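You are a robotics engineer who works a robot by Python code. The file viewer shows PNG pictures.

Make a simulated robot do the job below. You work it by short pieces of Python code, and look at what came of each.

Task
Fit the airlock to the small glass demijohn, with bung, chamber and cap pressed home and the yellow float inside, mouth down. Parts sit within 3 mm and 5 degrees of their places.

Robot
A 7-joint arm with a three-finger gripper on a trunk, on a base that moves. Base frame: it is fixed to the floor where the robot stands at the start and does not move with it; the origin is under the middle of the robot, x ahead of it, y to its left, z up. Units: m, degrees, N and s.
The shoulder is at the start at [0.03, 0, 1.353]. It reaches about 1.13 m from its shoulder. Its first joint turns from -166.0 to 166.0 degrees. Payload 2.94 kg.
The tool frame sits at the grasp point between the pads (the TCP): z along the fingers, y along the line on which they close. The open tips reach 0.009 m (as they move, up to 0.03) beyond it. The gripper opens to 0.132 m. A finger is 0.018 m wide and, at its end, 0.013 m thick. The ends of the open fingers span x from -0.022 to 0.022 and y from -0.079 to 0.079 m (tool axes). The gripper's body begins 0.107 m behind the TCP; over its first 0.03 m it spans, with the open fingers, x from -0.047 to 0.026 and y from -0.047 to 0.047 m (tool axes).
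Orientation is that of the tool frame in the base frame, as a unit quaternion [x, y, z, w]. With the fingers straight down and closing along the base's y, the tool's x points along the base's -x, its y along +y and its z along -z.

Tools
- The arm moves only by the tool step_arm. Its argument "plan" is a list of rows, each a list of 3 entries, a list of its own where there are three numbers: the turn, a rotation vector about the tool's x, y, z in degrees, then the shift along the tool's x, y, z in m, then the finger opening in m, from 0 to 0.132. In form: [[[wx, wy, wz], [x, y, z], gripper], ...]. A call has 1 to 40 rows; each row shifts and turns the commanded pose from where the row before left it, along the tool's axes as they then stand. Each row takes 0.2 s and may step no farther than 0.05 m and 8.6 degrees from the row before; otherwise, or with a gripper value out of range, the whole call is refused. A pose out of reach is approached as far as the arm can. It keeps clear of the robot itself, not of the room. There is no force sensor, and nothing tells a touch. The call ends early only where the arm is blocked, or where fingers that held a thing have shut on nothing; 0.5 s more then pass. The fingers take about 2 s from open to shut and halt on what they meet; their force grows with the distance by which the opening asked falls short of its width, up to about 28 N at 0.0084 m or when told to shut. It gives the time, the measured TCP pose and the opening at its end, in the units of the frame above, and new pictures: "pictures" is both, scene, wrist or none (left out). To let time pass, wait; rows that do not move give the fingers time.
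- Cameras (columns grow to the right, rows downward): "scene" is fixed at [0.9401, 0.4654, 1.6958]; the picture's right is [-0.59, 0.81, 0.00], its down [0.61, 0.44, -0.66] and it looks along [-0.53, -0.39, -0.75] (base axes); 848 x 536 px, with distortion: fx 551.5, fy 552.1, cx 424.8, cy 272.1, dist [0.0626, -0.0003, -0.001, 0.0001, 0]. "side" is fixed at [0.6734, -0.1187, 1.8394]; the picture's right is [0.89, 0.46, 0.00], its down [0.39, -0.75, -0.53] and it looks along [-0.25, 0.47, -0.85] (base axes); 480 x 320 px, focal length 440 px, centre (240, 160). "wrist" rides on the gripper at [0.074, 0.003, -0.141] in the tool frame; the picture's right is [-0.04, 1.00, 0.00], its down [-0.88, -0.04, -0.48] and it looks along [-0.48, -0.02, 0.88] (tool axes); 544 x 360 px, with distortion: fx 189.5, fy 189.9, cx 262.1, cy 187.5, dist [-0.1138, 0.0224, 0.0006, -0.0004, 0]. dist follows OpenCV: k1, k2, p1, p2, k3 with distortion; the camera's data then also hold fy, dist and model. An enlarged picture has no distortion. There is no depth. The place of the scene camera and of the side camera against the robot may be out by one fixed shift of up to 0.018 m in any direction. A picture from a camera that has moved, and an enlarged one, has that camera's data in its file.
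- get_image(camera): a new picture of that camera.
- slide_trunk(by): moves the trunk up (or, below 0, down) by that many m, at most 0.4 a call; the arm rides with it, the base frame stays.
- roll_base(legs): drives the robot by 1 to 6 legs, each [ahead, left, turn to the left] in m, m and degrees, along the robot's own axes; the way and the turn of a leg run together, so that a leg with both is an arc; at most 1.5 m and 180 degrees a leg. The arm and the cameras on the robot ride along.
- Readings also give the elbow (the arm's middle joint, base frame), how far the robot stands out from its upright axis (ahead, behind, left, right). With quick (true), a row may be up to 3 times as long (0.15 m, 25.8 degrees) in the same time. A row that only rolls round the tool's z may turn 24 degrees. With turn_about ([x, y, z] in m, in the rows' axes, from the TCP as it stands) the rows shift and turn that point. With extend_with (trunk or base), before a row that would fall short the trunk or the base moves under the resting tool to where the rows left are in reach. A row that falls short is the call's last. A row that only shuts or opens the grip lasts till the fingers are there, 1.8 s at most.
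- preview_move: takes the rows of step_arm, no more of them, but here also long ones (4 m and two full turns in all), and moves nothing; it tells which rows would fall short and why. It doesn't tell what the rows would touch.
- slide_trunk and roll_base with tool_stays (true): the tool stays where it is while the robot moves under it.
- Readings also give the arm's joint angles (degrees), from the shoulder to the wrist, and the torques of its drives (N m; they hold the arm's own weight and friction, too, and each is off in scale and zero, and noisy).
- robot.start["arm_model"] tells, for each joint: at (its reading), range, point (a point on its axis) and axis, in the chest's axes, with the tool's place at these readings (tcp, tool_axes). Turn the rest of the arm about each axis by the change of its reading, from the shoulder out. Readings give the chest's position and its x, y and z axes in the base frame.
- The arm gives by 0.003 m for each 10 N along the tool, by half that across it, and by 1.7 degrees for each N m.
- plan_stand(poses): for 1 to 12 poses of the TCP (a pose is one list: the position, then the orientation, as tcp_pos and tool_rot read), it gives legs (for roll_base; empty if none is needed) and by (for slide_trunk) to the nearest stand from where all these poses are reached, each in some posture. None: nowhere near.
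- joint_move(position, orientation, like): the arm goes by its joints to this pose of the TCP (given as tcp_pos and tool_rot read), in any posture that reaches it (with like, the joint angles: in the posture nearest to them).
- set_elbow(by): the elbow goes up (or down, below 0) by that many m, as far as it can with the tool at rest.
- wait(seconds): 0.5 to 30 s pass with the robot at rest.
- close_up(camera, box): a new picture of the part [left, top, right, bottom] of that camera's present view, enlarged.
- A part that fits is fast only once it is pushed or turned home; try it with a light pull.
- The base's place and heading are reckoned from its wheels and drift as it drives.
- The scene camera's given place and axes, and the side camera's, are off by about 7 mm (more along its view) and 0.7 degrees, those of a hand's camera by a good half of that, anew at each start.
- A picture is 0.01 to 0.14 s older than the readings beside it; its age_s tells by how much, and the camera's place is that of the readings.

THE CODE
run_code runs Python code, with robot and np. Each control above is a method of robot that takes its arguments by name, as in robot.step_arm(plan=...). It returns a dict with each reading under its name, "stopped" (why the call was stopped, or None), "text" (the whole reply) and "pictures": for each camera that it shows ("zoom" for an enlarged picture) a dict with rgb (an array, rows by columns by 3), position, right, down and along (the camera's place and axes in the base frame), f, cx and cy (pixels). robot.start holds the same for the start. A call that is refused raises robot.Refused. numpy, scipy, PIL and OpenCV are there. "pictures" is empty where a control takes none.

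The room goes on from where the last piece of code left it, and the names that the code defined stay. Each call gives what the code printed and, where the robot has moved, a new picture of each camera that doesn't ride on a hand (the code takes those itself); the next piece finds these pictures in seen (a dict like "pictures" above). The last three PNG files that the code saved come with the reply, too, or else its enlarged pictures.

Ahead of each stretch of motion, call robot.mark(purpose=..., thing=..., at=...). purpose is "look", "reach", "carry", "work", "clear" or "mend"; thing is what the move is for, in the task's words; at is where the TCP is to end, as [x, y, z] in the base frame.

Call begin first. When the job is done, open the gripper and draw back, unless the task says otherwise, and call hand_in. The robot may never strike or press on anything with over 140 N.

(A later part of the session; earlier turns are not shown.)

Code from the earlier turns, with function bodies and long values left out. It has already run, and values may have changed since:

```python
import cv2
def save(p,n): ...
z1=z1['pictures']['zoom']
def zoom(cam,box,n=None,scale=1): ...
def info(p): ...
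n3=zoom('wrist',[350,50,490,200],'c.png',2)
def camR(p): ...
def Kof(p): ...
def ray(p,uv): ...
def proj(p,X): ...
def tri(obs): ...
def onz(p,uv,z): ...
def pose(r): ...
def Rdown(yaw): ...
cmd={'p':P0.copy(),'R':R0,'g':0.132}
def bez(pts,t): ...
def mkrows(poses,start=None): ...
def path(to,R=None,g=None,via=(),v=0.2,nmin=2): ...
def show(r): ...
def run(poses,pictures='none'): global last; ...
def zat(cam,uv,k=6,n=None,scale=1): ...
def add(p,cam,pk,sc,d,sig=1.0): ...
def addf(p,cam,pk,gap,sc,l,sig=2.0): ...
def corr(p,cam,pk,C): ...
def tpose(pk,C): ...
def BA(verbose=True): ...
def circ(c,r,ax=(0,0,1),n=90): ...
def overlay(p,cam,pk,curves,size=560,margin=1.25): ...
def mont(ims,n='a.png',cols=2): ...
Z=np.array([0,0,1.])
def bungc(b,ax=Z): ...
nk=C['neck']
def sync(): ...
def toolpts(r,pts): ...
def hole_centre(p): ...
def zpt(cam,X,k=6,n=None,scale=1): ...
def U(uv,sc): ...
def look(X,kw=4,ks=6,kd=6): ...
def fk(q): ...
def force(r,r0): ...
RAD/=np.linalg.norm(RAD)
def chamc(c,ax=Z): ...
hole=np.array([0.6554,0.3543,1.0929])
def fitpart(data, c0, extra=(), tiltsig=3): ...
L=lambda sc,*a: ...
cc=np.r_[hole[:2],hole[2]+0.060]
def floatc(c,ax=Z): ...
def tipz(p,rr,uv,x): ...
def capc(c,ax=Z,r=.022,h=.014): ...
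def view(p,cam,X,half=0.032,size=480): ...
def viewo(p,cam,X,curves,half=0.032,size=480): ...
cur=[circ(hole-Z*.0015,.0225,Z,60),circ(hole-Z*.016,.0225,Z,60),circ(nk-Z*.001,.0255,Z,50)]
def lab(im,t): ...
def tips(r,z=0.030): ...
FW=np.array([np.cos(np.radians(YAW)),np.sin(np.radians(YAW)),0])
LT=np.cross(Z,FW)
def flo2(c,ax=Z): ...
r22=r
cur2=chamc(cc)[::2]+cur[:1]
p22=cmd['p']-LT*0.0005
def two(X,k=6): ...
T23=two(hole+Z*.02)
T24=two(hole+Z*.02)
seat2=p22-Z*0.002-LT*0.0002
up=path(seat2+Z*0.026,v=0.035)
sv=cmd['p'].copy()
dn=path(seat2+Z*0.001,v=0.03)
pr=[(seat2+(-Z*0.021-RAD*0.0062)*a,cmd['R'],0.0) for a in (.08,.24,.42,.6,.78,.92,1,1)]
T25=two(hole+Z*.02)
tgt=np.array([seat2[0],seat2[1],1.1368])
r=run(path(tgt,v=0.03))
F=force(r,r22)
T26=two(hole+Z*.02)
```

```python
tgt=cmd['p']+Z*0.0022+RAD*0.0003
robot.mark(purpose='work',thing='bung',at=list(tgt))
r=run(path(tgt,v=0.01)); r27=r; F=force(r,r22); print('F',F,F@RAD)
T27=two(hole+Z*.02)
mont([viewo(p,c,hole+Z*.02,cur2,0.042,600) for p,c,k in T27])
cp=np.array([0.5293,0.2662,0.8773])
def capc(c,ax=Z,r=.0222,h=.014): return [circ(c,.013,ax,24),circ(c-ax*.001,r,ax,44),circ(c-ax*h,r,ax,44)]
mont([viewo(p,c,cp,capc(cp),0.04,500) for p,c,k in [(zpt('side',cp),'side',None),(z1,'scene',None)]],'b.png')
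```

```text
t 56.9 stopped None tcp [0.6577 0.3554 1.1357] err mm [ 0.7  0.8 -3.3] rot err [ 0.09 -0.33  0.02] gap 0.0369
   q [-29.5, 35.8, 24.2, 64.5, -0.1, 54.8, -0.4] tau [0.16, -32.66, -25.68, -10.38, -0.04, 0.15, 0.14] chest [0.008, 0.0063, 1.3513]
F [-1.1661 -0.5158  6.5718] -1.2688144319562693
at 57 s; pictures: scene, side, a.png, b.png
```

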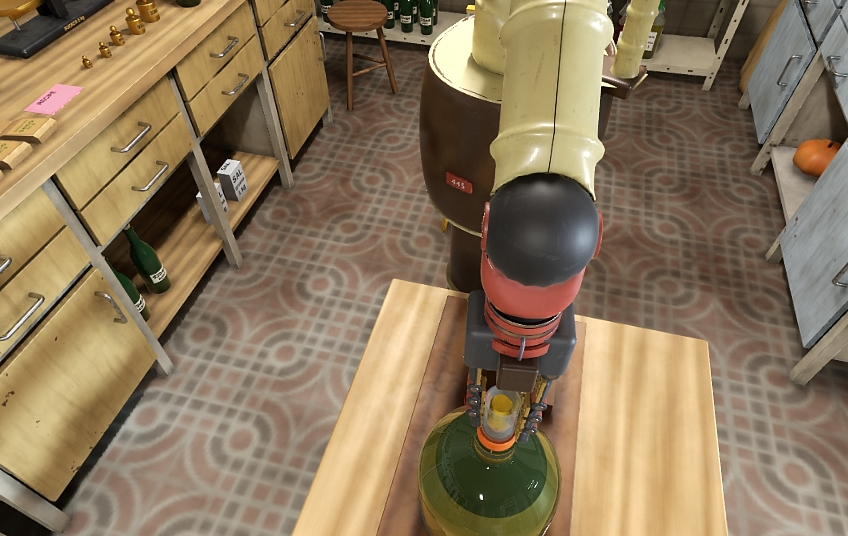

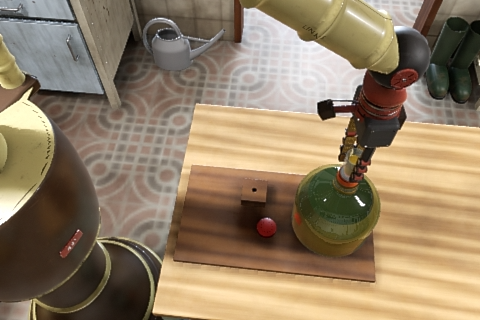

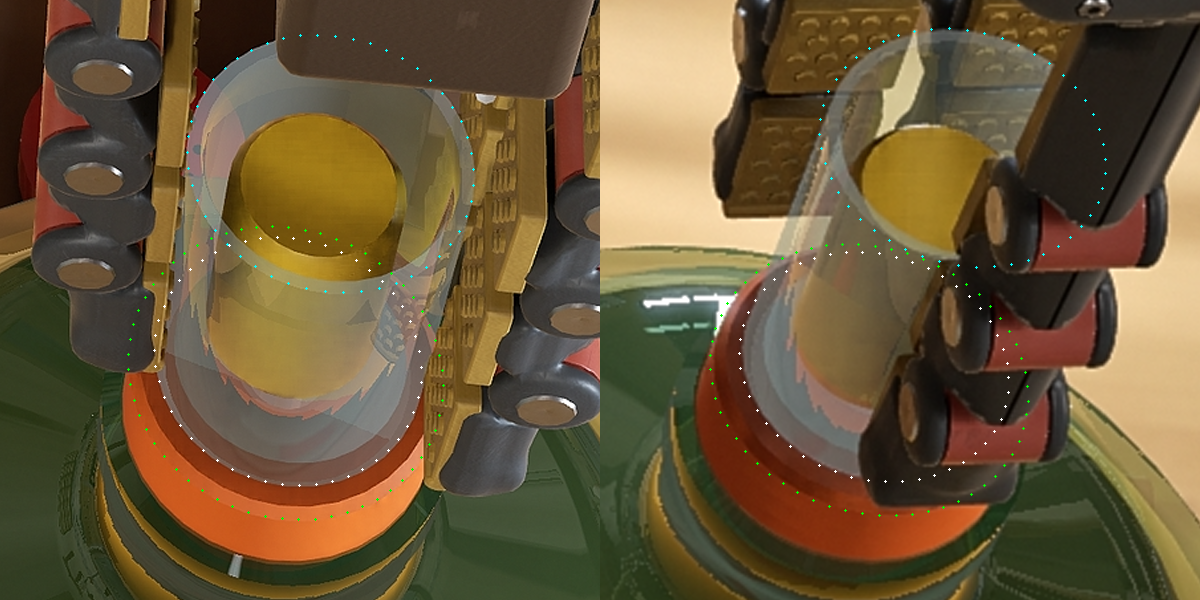

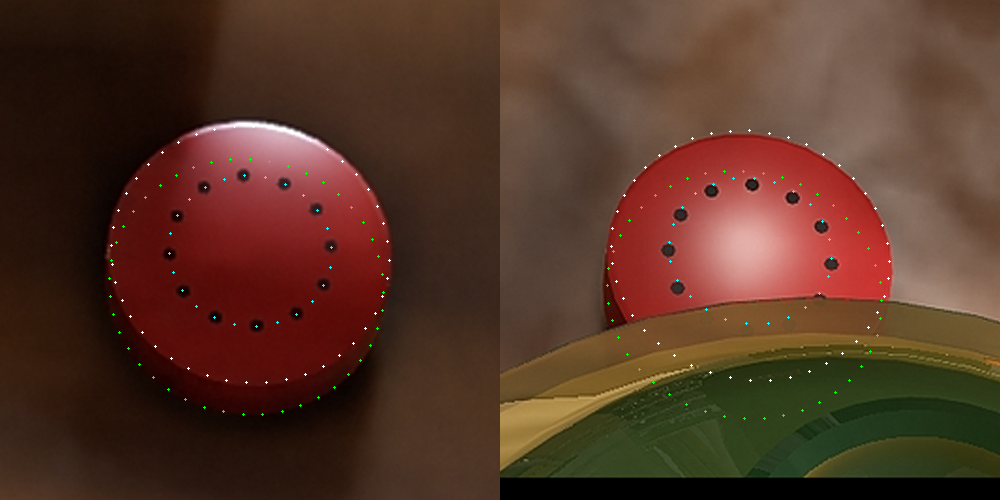

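```python
neutral=cmd['p']-Z*0.0036-RAD*0.0003
robot.mark(purpose='clear',thing='chamber',at=list(neutral))
r=run([(neutral,cmd['R'],0.0),(neutral,cmd['R'],0.066)]); r28=r
T28=two(hole+Z*.02)
mont([viewo(p,c,hole+Z*.02,cur2,0.042,600) for p,c,k in T28])
prof=[(0.865,.096),(0.97,.097),(1.0,.087),(1.02,.068),(1.04,.04),(1.05,.027)]
dj=[circ(np.r_[nk[:2],z],rr,Z,70) for z,rr in prof]
mont([viewo(p,c,np.r_[nk[:2],0.97],dj,0.16,640) for p,c in [(n3,'wrist'),(zoom('side',[270,150,430,262]),'side')]],'b.png')
```

```text
t 58.0 stopped None tcp [0.6569 0.3553 1.1357] err mm [0.2 0.8 0.3] rot err [-0.05 -0.25  0.02] gap 0.0653
   q [-29.5, 36.0, 24.1, 64.4, -0.1, 55.0, -0.4] tau [0.38, -28.26, -22.44, -8.5, 0.1, 0.0, 0.07] chest [0.0076, 0.0051, 1.3526]
at 58 s; pictures: scene, side, a.png, b.png
```

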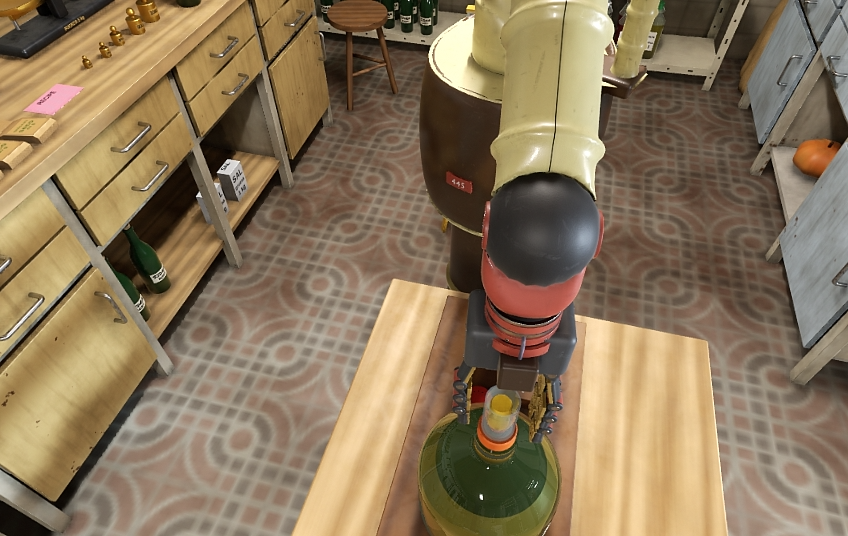

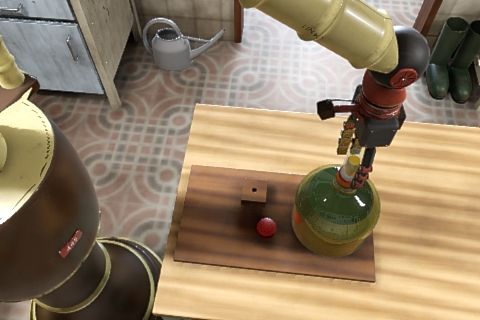

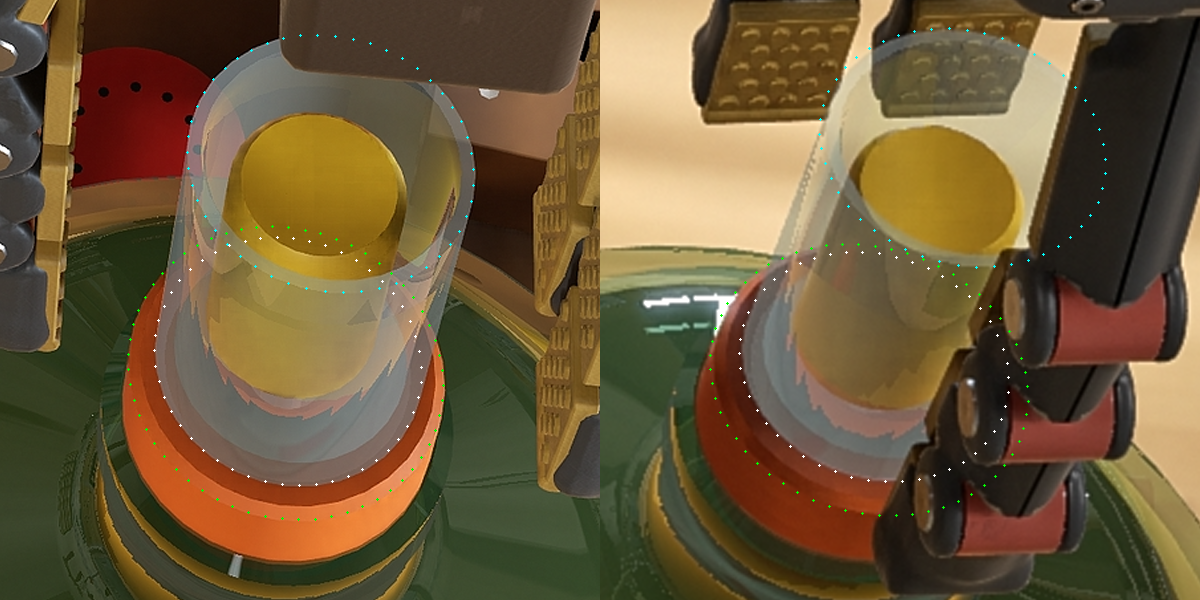

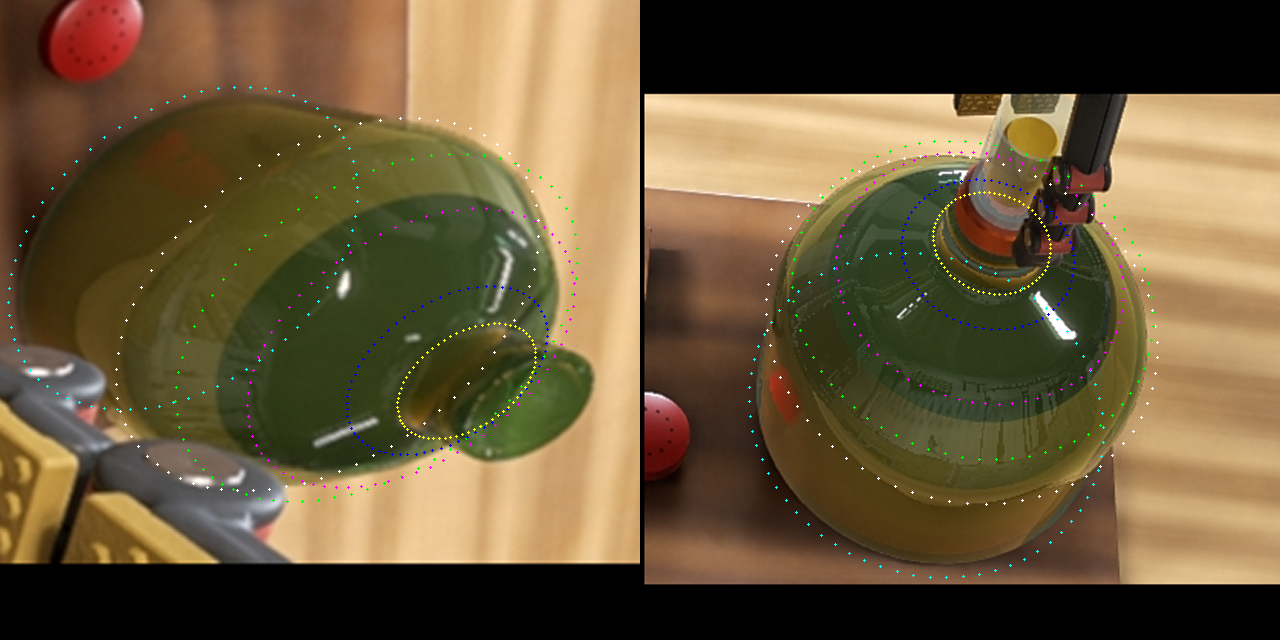

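```python
sync()
cp=np.array([0.5296,0.2664,0.8773])
tgt=np.r_[cp[:2],0.928]
ps=path(tgt,via=[cmd['p']+Z*0.06-FW*0.03,tgt+Z*0.26-FW*0.005,tgt+Z*0.13-FW*0.008],v=0.18)
zs=[0.86,0.97,1.0,1.02,1.04,1.05,1.095,1.17,1.171]; rs=[.097,.097,.087,.068,.04,.027,.024,.023,-1]
def clear(ps):
    m=[]
    for q,Q,g in ps:
        pts=[[x,s*(g/2),z] for x in (-.022,0,.022) for s in (1,-1) for z in (.03,0,-.05)]+[[-.047,y,z] for y in (-.03,0,.03) for z in (-.107,-.15)]+[[-.06,0,-.2],[-.06,0,-.27]]
        P=q+Q.apply(pts); m.append((np.linalg.norm(P[:,:2]-nk[:2],axis=1)-np.interp(P[:,2],zs,rs)).min())
    return np.round(m,3)
print(clear(ps)); assert clear(ps).min()>0.007
robot.mark(purpose='reach',thing='cap',at=[cp[0],cp[1],0.896])
r=run(ps); r29=r
V29=look(cp,kw=4,kd=5,ks=6)
mont([viewo(p,c,cp+Z*.01,capc(cp)+[tips(r,.027)],0.055,600) for p,c,k in V29])
T29=two(hole+Z*.02)
mont([viewo(p,c,hole+Z*.02,cur2,0.042,600) for p,c,k in T29],'b.png')
```

```text
[0.009 0.01  0.009 0.027 0.054 0.076 0.091 0.089 0.053 0.039 0.037 0.036 0.036 0.035]
t 61.8 stopped None tcp [0.5295 0.2658 0.9284] err mm [-0.1 -0.6  0.4] rot err [-0.05 -0.25  0.02] gap 0.0653
   q [-28.1, 33.2, 41.6, 80.6, -0.3, 24.1, -1.6] tau [0.37, -24.04, -18.94, -4.8, 0.02, -0.02, 0.12] chest [0.0065, 0.0035, 1.3513]
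at 62 s; pictures: scene, side, a.png, b.png
```

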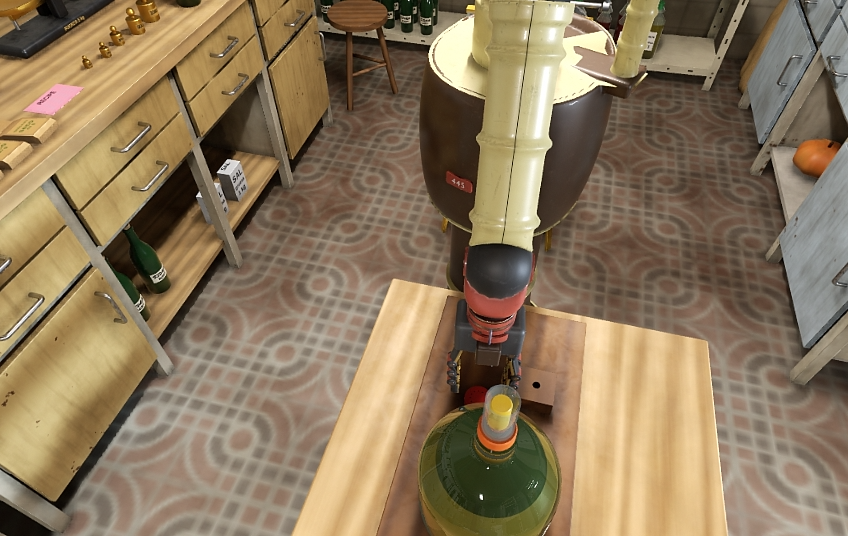

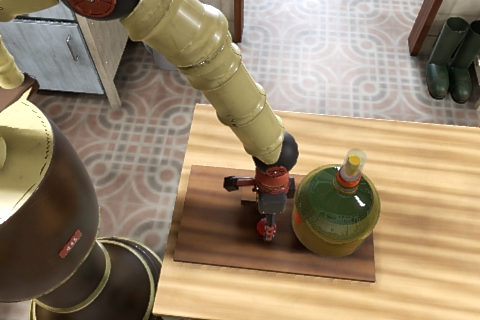

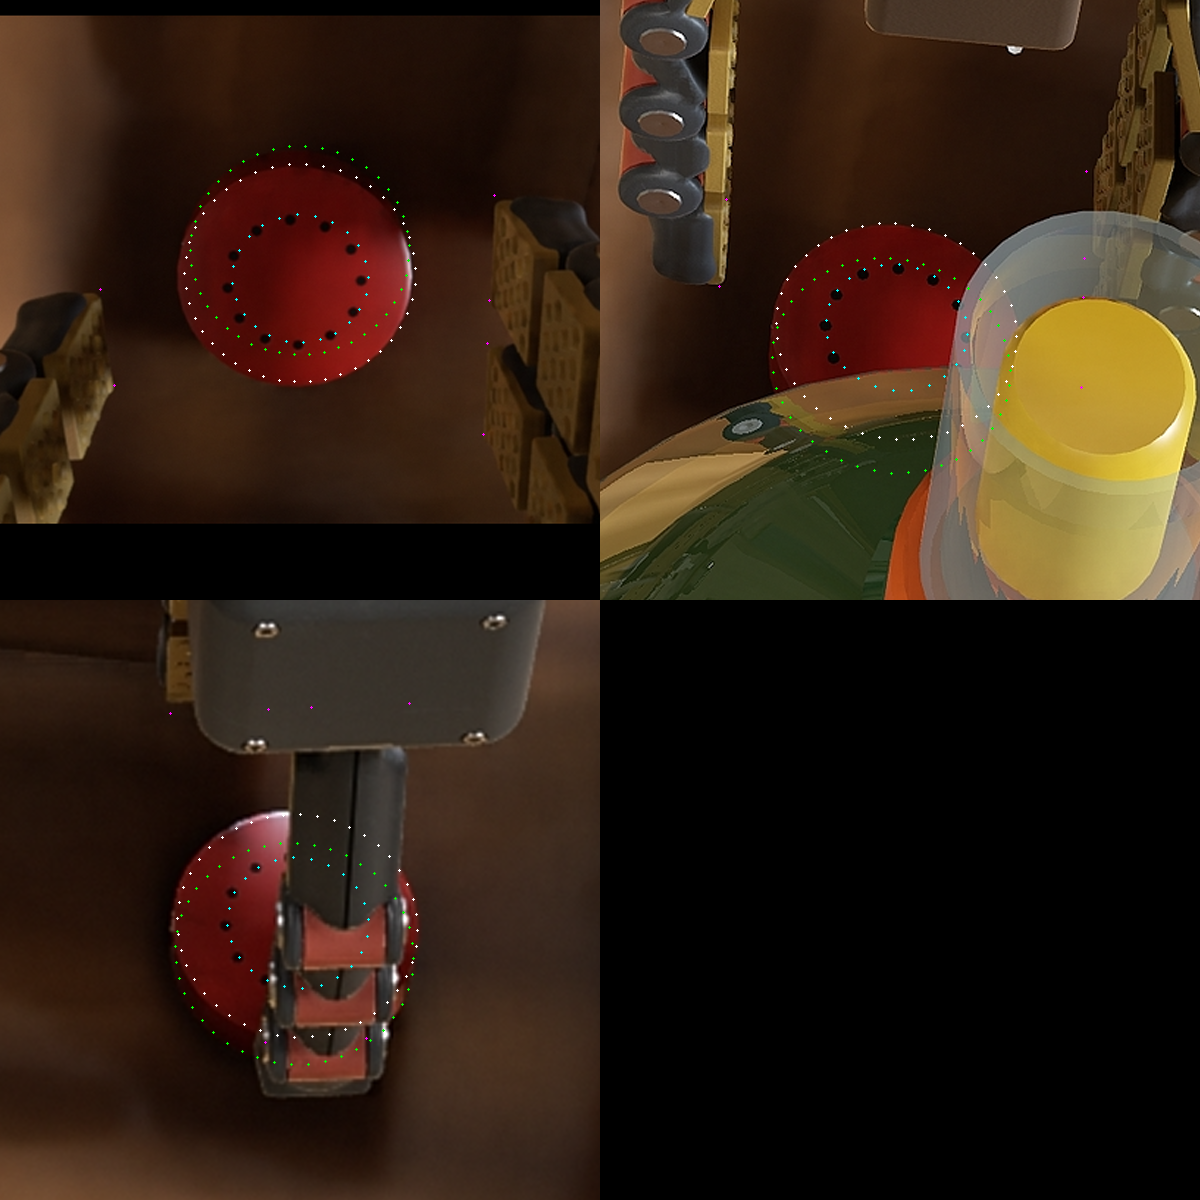

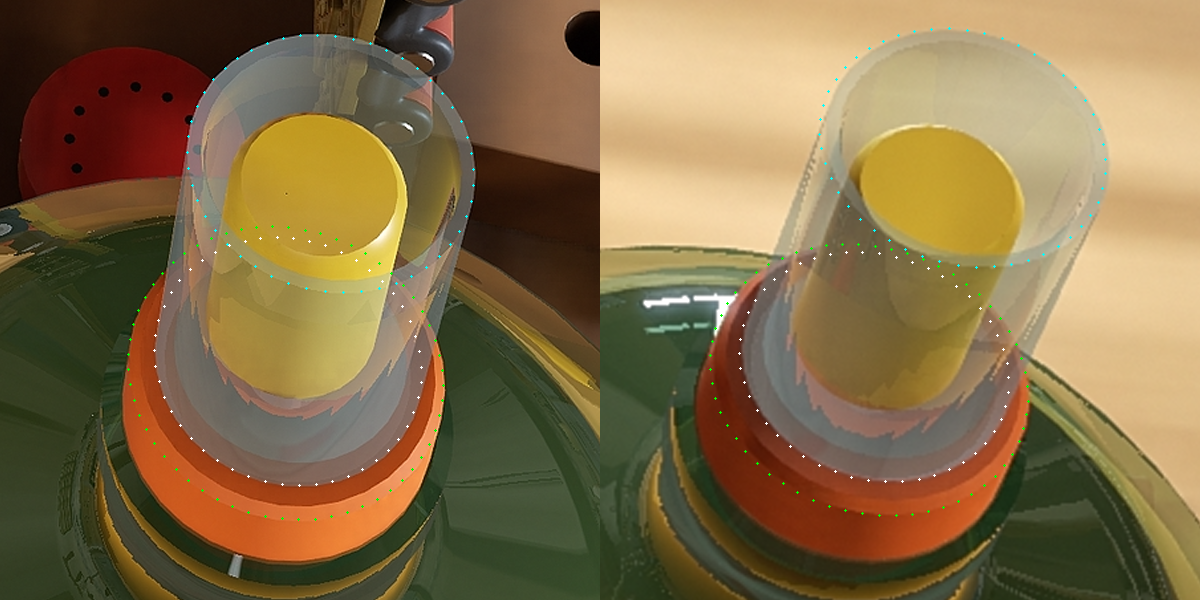

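```python
tgt=np.r_[cp[:2]+[0.0003,0],0.8953]
robot.mark(purpose='reach',thing='cap',at=list(tgt))
r=run(path(tgt,g=0.058,v=0.06)); r30=r
V30=look(cp,kw=4,kd=5,ks=6)
mont([viewo(p,c,cp+Z*.005,capc(cp)+[tips(r,.028)],0.05,600) for p,c,k in V30])
```

```text
t 63.2 stopped None tcp [0.5302 0.2673 0.8937] err mm [ 0.3  0.9 -1.6] rot err [-0.08 -0.14  0.02] gap 0.0579
   q [-28.2, 37.2, 42.1, 78.0, -0.4, 22.2, -1.5] tau [-0.07, -25.09, -18.1, -4.51, -0.06, -0.13, 0.04] chest [0.0065, 0.0035, 1.3513]
at 63 s; pictures: scene, side, a.png
```

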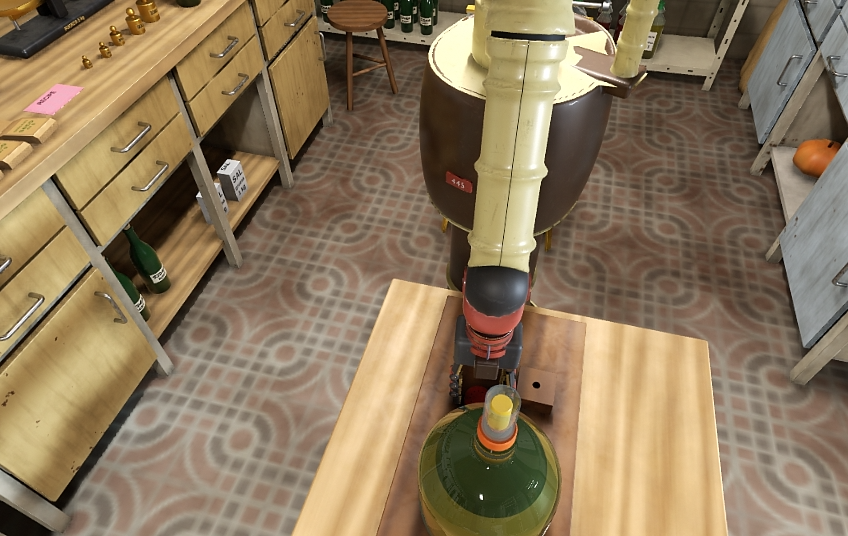

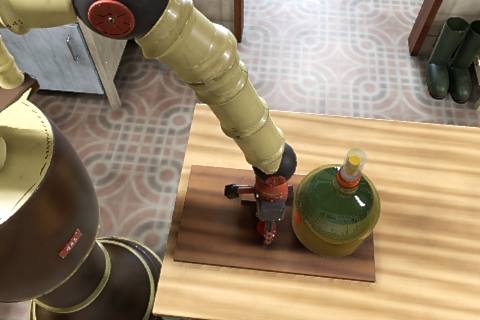

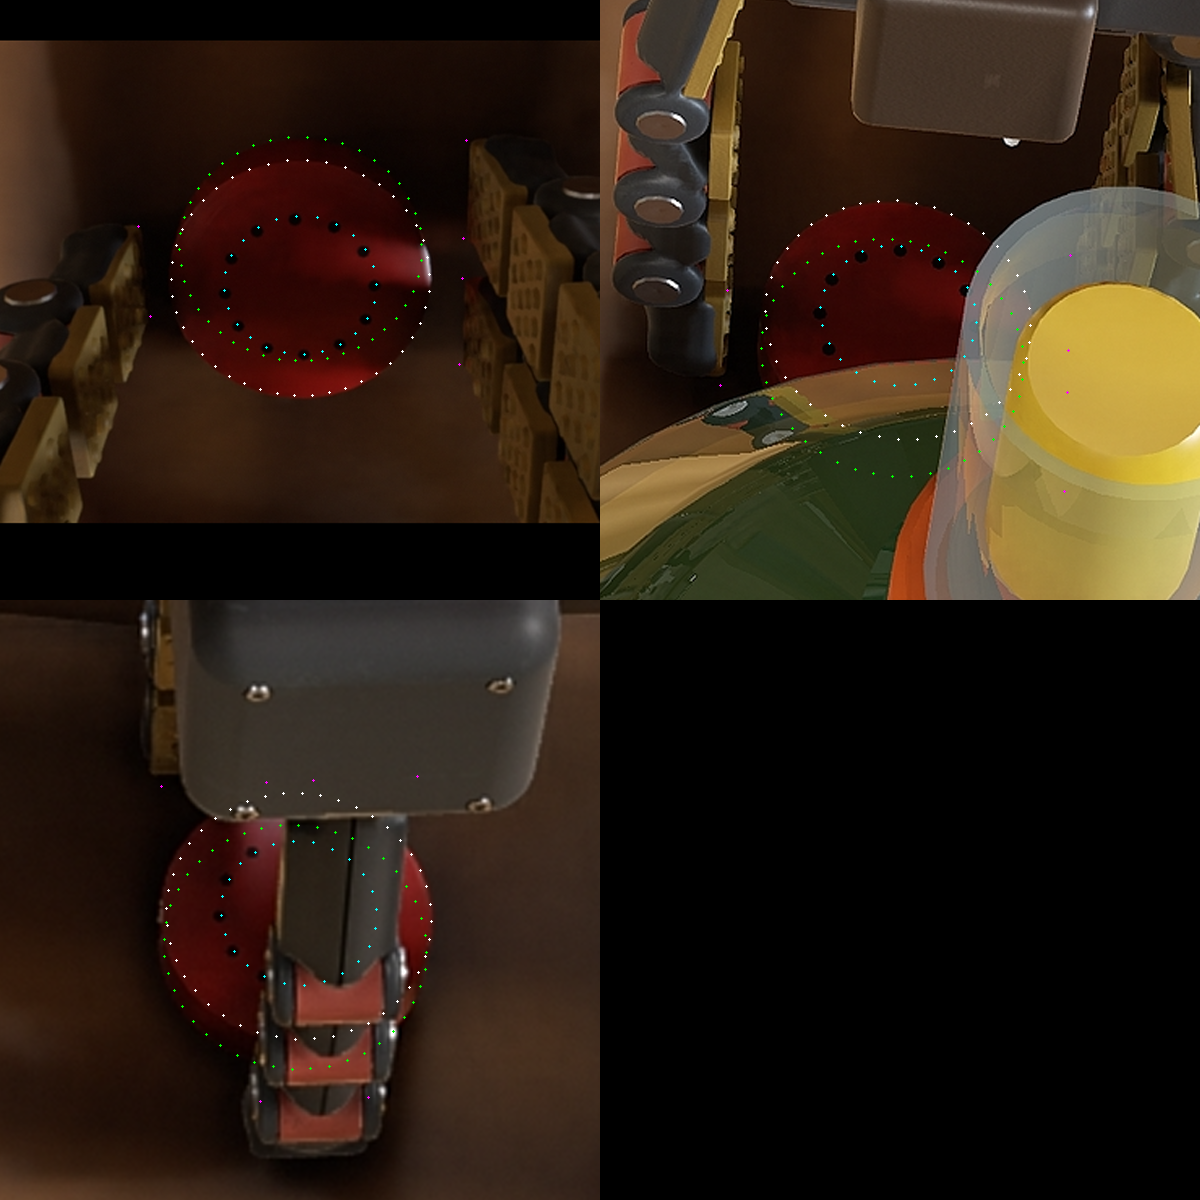

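```python
robot.mark(purpose='reach',thing='cap',at=list(cmd['p']))
r=run([(cmd['p'],cmd['R'],0.0)]); r31=r
assert 0.039<r['finger_gap']<0.047
V31=look(cp,kw=4,kd=5,ks=6)
p=cmd['p']; tgt=np.array([0.6562,0.3545,1.197])
ps=path(tgt,via=[p+Z*0.20-FW*0.012,p+Z*0.34,tgt+Z*0.04-FW*0.03],v=0.2); print(clear(ps))
robot.mark(purpose='carry',thing='cap',at=list(tgt))
r=run(ps); r32=r
c32=pose(r)[0]-Z*0.017
V32=look(cc+Z*.012,kw=4,kd=6,ks=6)
mont([viewo(p,c,cc+Z*.012,capc(c32)+chamc(cc)[::2],0.04,600) for p,c,k in V32]+[viewo(V31[0][0],'wrist',cp,capc(cp),0.04,600)])
```

```text
t 64.4 stopped None tcp [0.5304 0.2682 0.8948] err mm [ 0.5  1.8 -0.5] rot err [-0.25  0.05  0.02] gap 0.0445
   q [-28.2, 37.3, 42.0, 77.8, -0.6, 22.7, -1.2] tau [0.8, -25.06, -18.45, -4.23, -0.03, -0.17, 0.05] chest [0.0066, 0.0036, 1.3513]
[ 0.027  0.035  0.037  0.037  0.041  0.065  0.101  0.094  0.081  0.059  1.014  1.009  1.007  0.788 -0.022]
t 68.3 stopped None tcp [0.6572 0.3553 1.1973] err mm [1.  0.8 0.3] rot err [-0.22 -0.06  0.02] gap 0.0445
   q [-29.4, 33.1, 21.6, 64.1, -0.1, 60.7, -0.5] tau [0.79, -28.05, -22.13, -8.8, 0.12, -0.16, 0.02] chest [0.0075, 0.0049, 1.3504]
at 68 s; pictures: scene, side, a.png
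```

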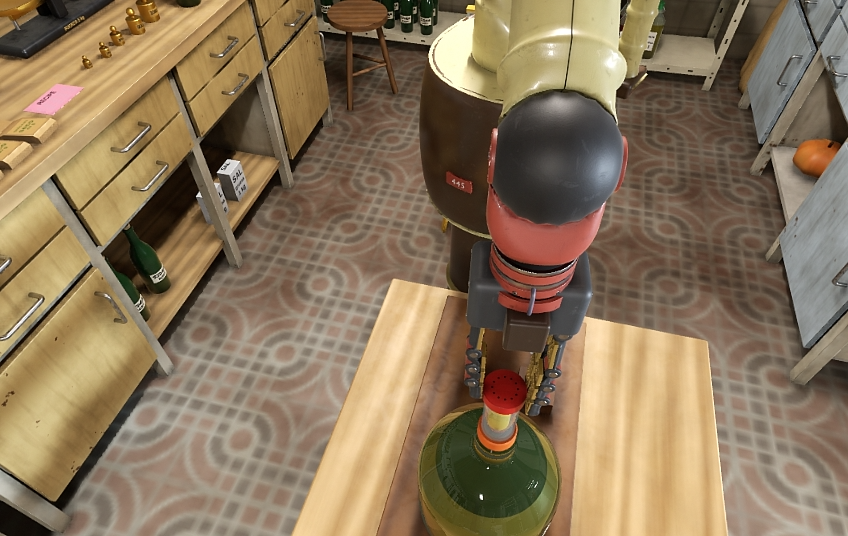

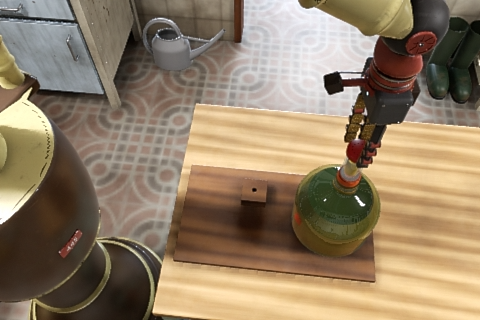

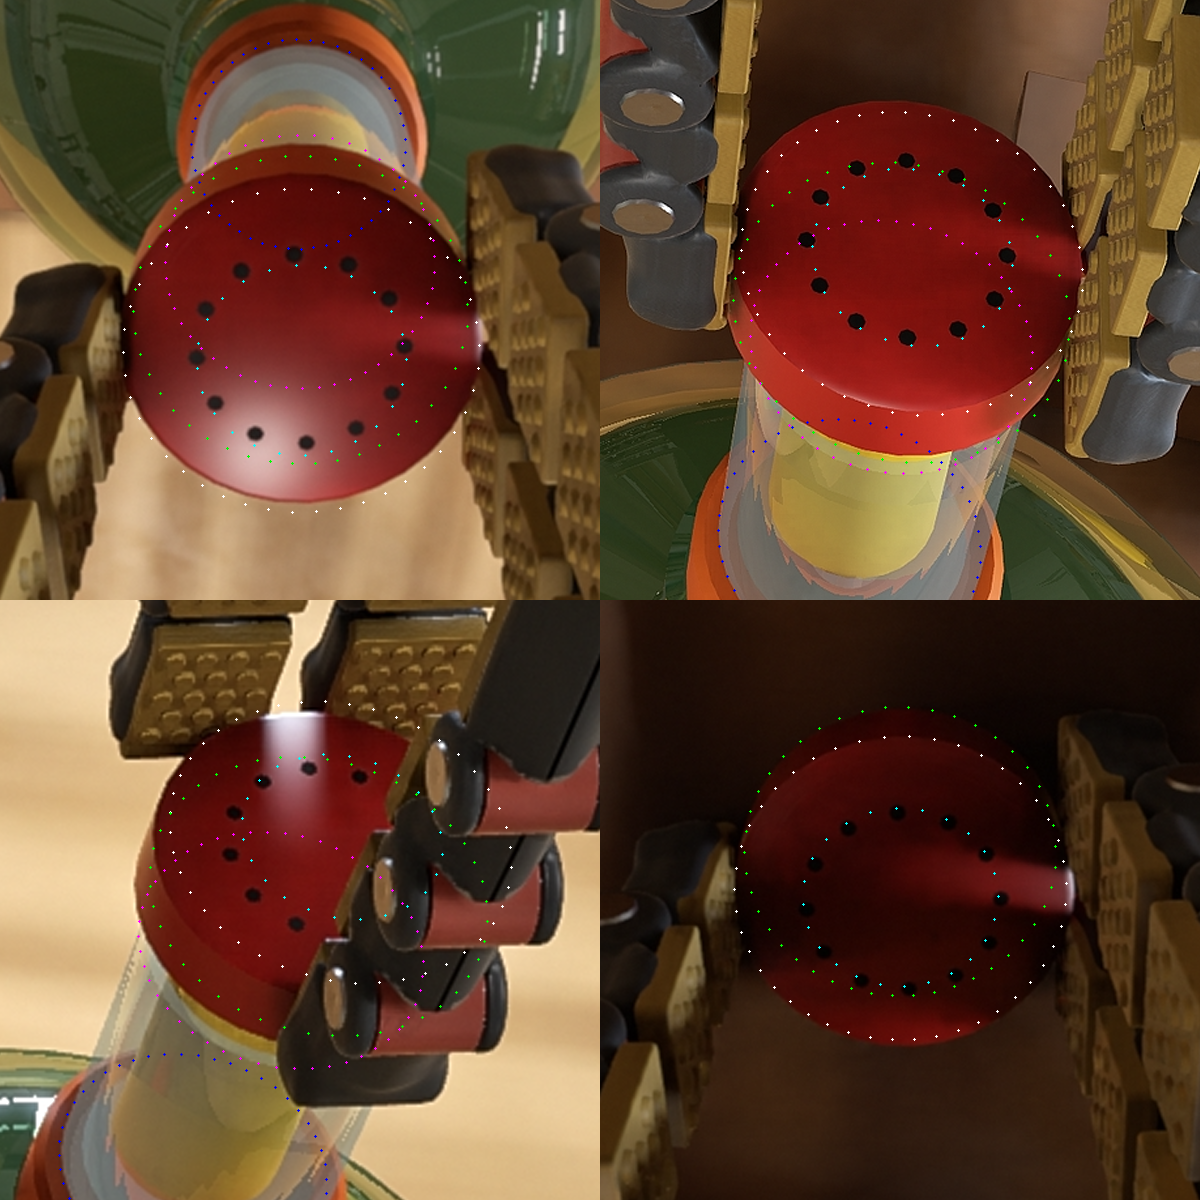

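```python
vs=[view(p,c,cc+Z*.012,0.04,600) for p,c,k in V32]
hs=[(906,160),(956,176),(993,210),(1007,255),(995,299),(958,329),(907,337),(856,321),(819,285),(806,240),(820,197),(857,168)]
hd=[(360,777),(309,768),(262,781),(234,813),(231,855),(253,895),(296,924)]
hw=[(294,254),(349,265),(389,299),(405,346),(392,394),(356,428),(306,443),(255,433),(215,403),(196,358),(206,309),(241,271)]
D=[(vs[1][3],0,(0,),[vs[1][2]((u-600,v)) for u,v in hs]),(vs[2][3],0,(0,),[vs[2][2]((u,v-600)) for u,v in hd])]
c32,ax32,ex=fitpart(D,c32,extra=(.013,))
fitpart(D+[(vs[0][3],0,(0,),[vs[0][2](u) for u in hw])],c32,extra=(.013,))
# chamber rim from the unobstructed pictures
vt=[view(p,c,hole+Z*.02,0.042,600) for p,c,k in T29]
rim,axr,ex=fitpart([(vt[0][3],0,(0,),[vt[0][2](u) for u in [(318,33),(188,150),(475,175),(345,293)]]),(vt[1][3],0,(0,),[vt[1][2]((u-600,v)) for u,v in [(950,29),(1109,160),(822,135),(980,268)]])],cc,extra=(.019,),tiltsig=.5)
print(rim-c32)
```

```text
centre [0.6559 0.3537 1.1787] tilt deg [1.1307 0.6227] extra [0.0129] rms mm 0.22
centre [0.6562 0.3541 1.1791] tilt deg [-0.2161 -0.0873] extra [0.013] rms mm 0.44
centre [0.6556 0.3543 1.1531] tilt deg [0.0541 0.0637] extra [0.0191] rms mm 0.18
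[-0.0003  0.0006 -0.0256]
at 68 s; pictures: none, as the robot has not moved
```

```python
tgt=cmd['p']+[-0.0008,0.0004,-0.0205]
robot.mark(purpose='carry',thing='cap',at=list(tgt))
r=run(path(tgt,via=[tgt+Z*0.017],v=0.025)); r33=r; F=force(r,r32); print('F',F,F@RAD)
c33=np.r_[rim[:2],c32[2]-0.0205]
V33=look(cc-Z*.012,kw=4,kd=6,ks=6)
mont([viewo(p,c,cc-Z*.012,capc(c33)+chamc(cc)[2:],0.04,600) for p,c,k in V33])
```

```text
t 70.0 stopped None tcp [0.6574 0.3553 1.1769] err mm [2.  0.4 0.4] rot err [-0.33 -0.09  0.02] gap 0.0445
   q [-29.6, 34.6, 22.3, 63.8, -0.3, 59.1, -0.2] tau [0.09, -26.14, -21.35, -8.18, 0.22, -1.32, 0.1] chest [0.0081, 0.0032, 1.3522]
F [ 3.1115  2.4873 -4.3466] 3.9335669293013082
at 70 s; pictures: scene, side, a.png
```

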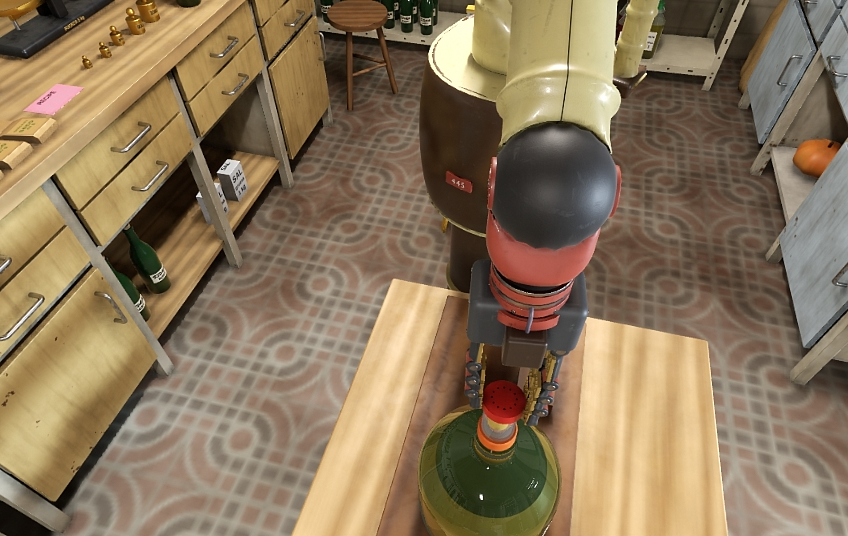

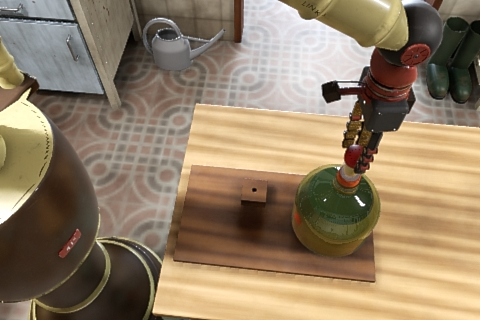

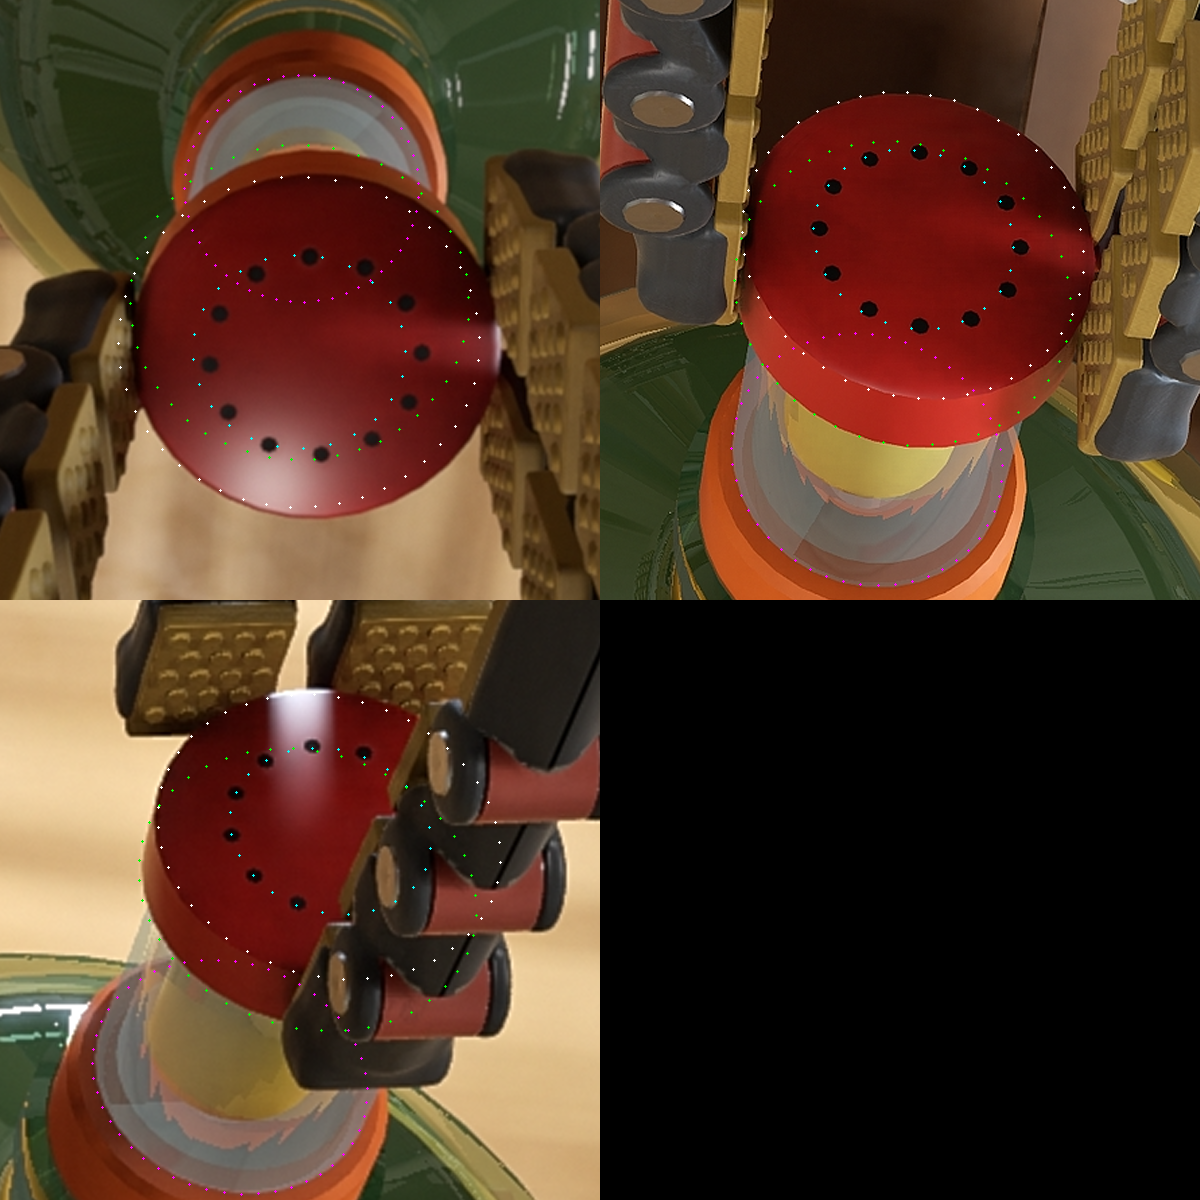

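```python
p33=cmd['p'].copy()
tgt=p33-Z*0.013-RAD*0.0042-LT*0.0003
robot.mark(purpose='work',thing='cap',at=list(p33-Z*0.002))
r=run(path(tgt,v=0.014)); r34=r; F=force(r,r32); print('F',F,F@RAD)
c34=np.r_[rim[:2],1.156]
V34=look(cc-Z*.012,kw=4,kd=6,ks=6)
mont([viewo(p,c,cc-Z*.012,capc(c34)+chamc(cc)[2:],0.04,600) for p,c,k in V34])
def capfit(V,c0):
    D=[]
    for p,c,k in V:
        im,f,inv,q=view(p,c,c0,0.025,500); R_=cv2.GaussianBlur(im[...,0].astype(np.float32),(0,0),1.5); bg=cv2.medianBlur(im[...,0],51).astype(np.float32)
        n,lb,st,ce=cv2.connectedComponentsWithStats((R_<0.62*bg).astype(np.uint8)); uv=[]
        for i in range(1,n):
            if 120<st[i,4]<600 and max(st[i,2:4])<30:
                u=inv(ce[i])
                if abs(np.linalg.norm(onz(q,u,c0[2])-c0)-.013)<.003: uv.append(u)
        print(c,len(uv),end='; '); D.append((q,0,.013,uv))
    return fitpart(D,c0)
capfit(V33[1:],c33); capfit(V34[1:],c34);
```

```text
t 71.7 stopped None tcp [0.6569 0.3542 1.1748] err mm [ 5.   1.6 11.3] rot err [ 0.24 -0.89 -0.09] gap 0.0445
   q [-29.6, 33.9, 22.8, 64.5, -0.3, 57.6, -0.2] tau [-1.32, -14.43, -9.75, -0.7, 0.75, 1.55, -0.02] chest [0.0055, 0.0031, 1.3526]
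F [ -6.1541  -0.3153 -16.9102] -5.508786571750568
scene 12; side 8; centre [0.6553 0.3549 1.1583] tilt deg [-2.8862 -0.3531] extra [] rms mm 0.18
scene 12; side 7; centre [0.6551 0.3544 1.1574] tilt deg [-0.2052  1.1726] extra [] rms mm 0.24
at 72 s; pictures: scene, side, a.png
```

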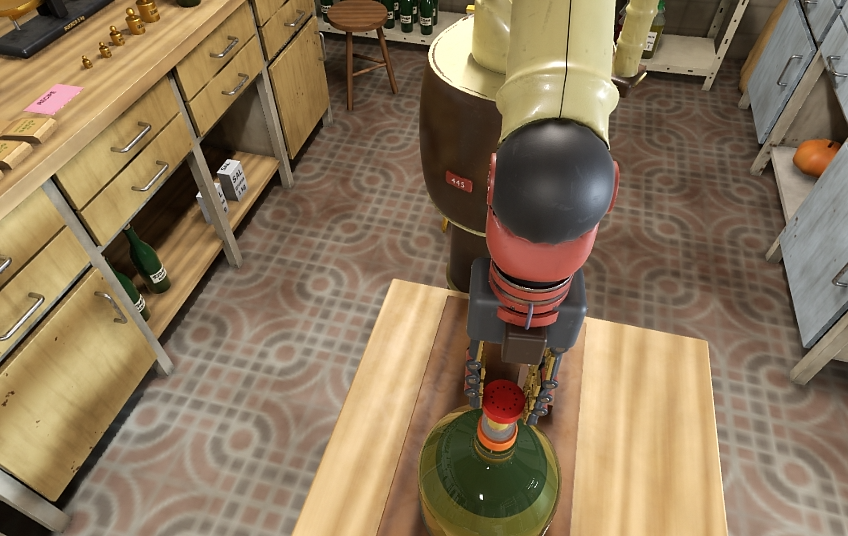

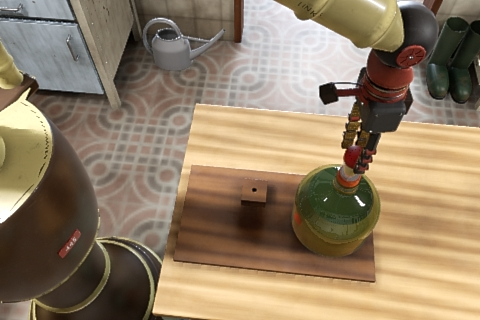

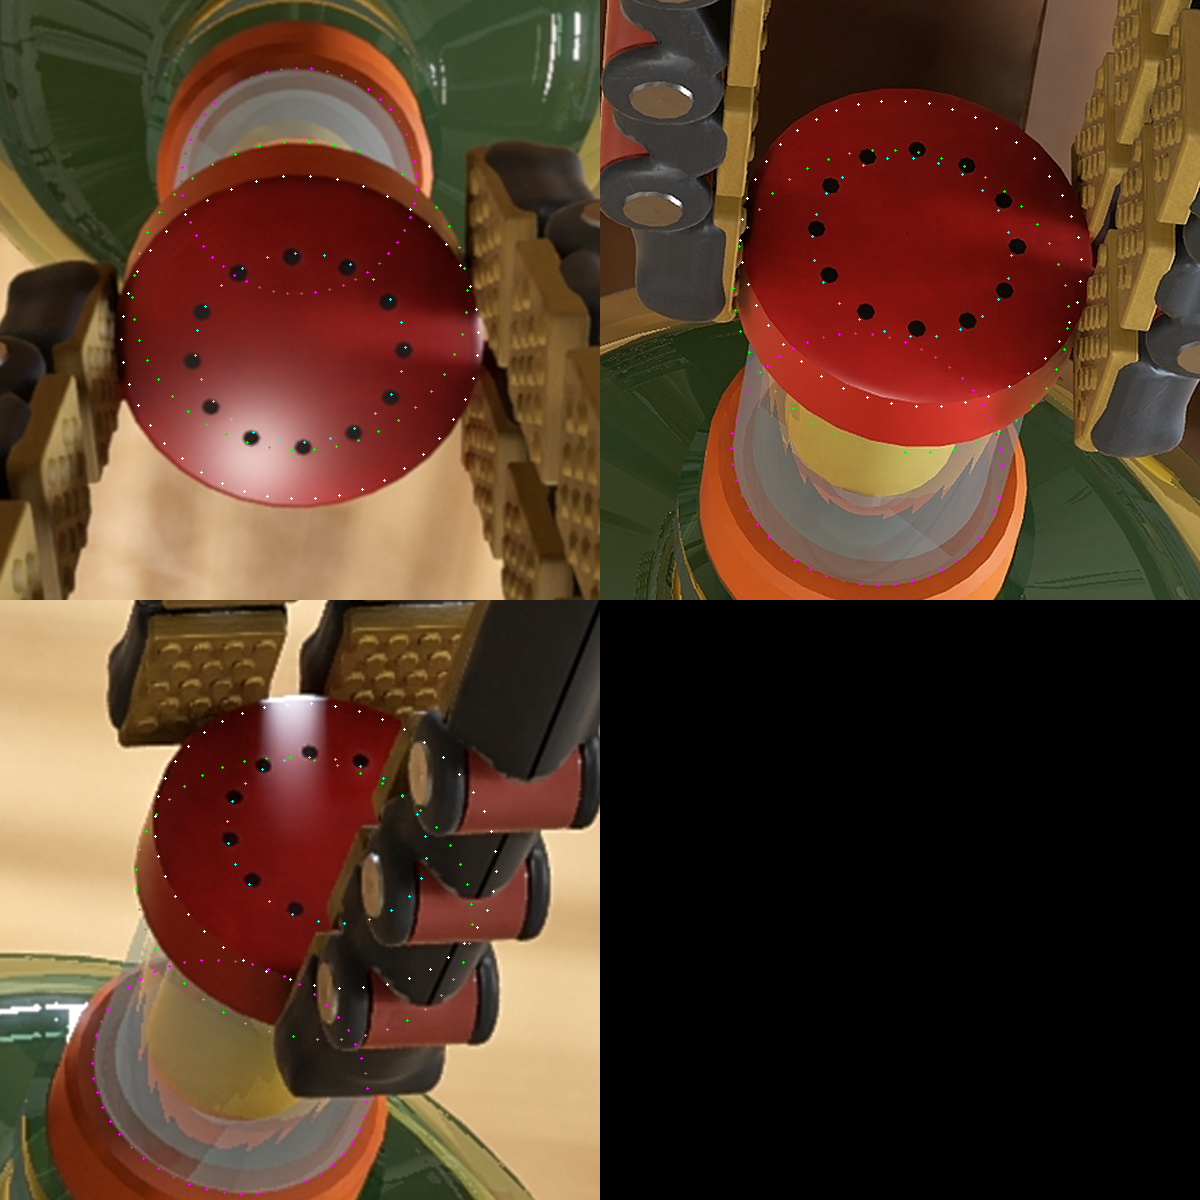

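```python
neutral=p33-RAD*0.0003-LT*0.0004; neutral[2]=1.1757
robot.mark(purpose='work',thing='cap',at=list(neutral))
r=run(path(neutral,v=0.02)); r35=r; F=force(r,r32); print('F',F,F@RAD)
V35=look(cc-Z*.025,kw=4,kd=6,ks=6)
capfit(V35[1:],c34)
c35=np.r_[rim[:2],1.157]
mont([viewo(p,c,cc-Z*.03,capc(c35)+chamc(cc)[2:]+cur[:1],0.045,600) for p,c,k in V35[1:]])
```

```text
t 72.8 stopped None tcp [0.6573 0.3543 1.1749] err mm [ 2.  -0.1 -0.8] rot err [-0.05 -0.25  0.02] gap 0.0445
   q [-29.5, 33.8, 22.7, 64.6, -0.2, 58.2, -0.4] tau [-0.15, -27.71, -21.79, -7.61, 0.1, 1.01, 0.09] chest [0.0076, 0.0054, 1.3512]
F [-3.8603 -1.6708  1.2753] -4.182149220391976
scene 12; side 8; centre [0.6558 0.3544 1.1577] tilt deg [-0.7266 -0.2145] extra [] rms mm 0.33
at 73 s; pictures: scene, side, a.png
```

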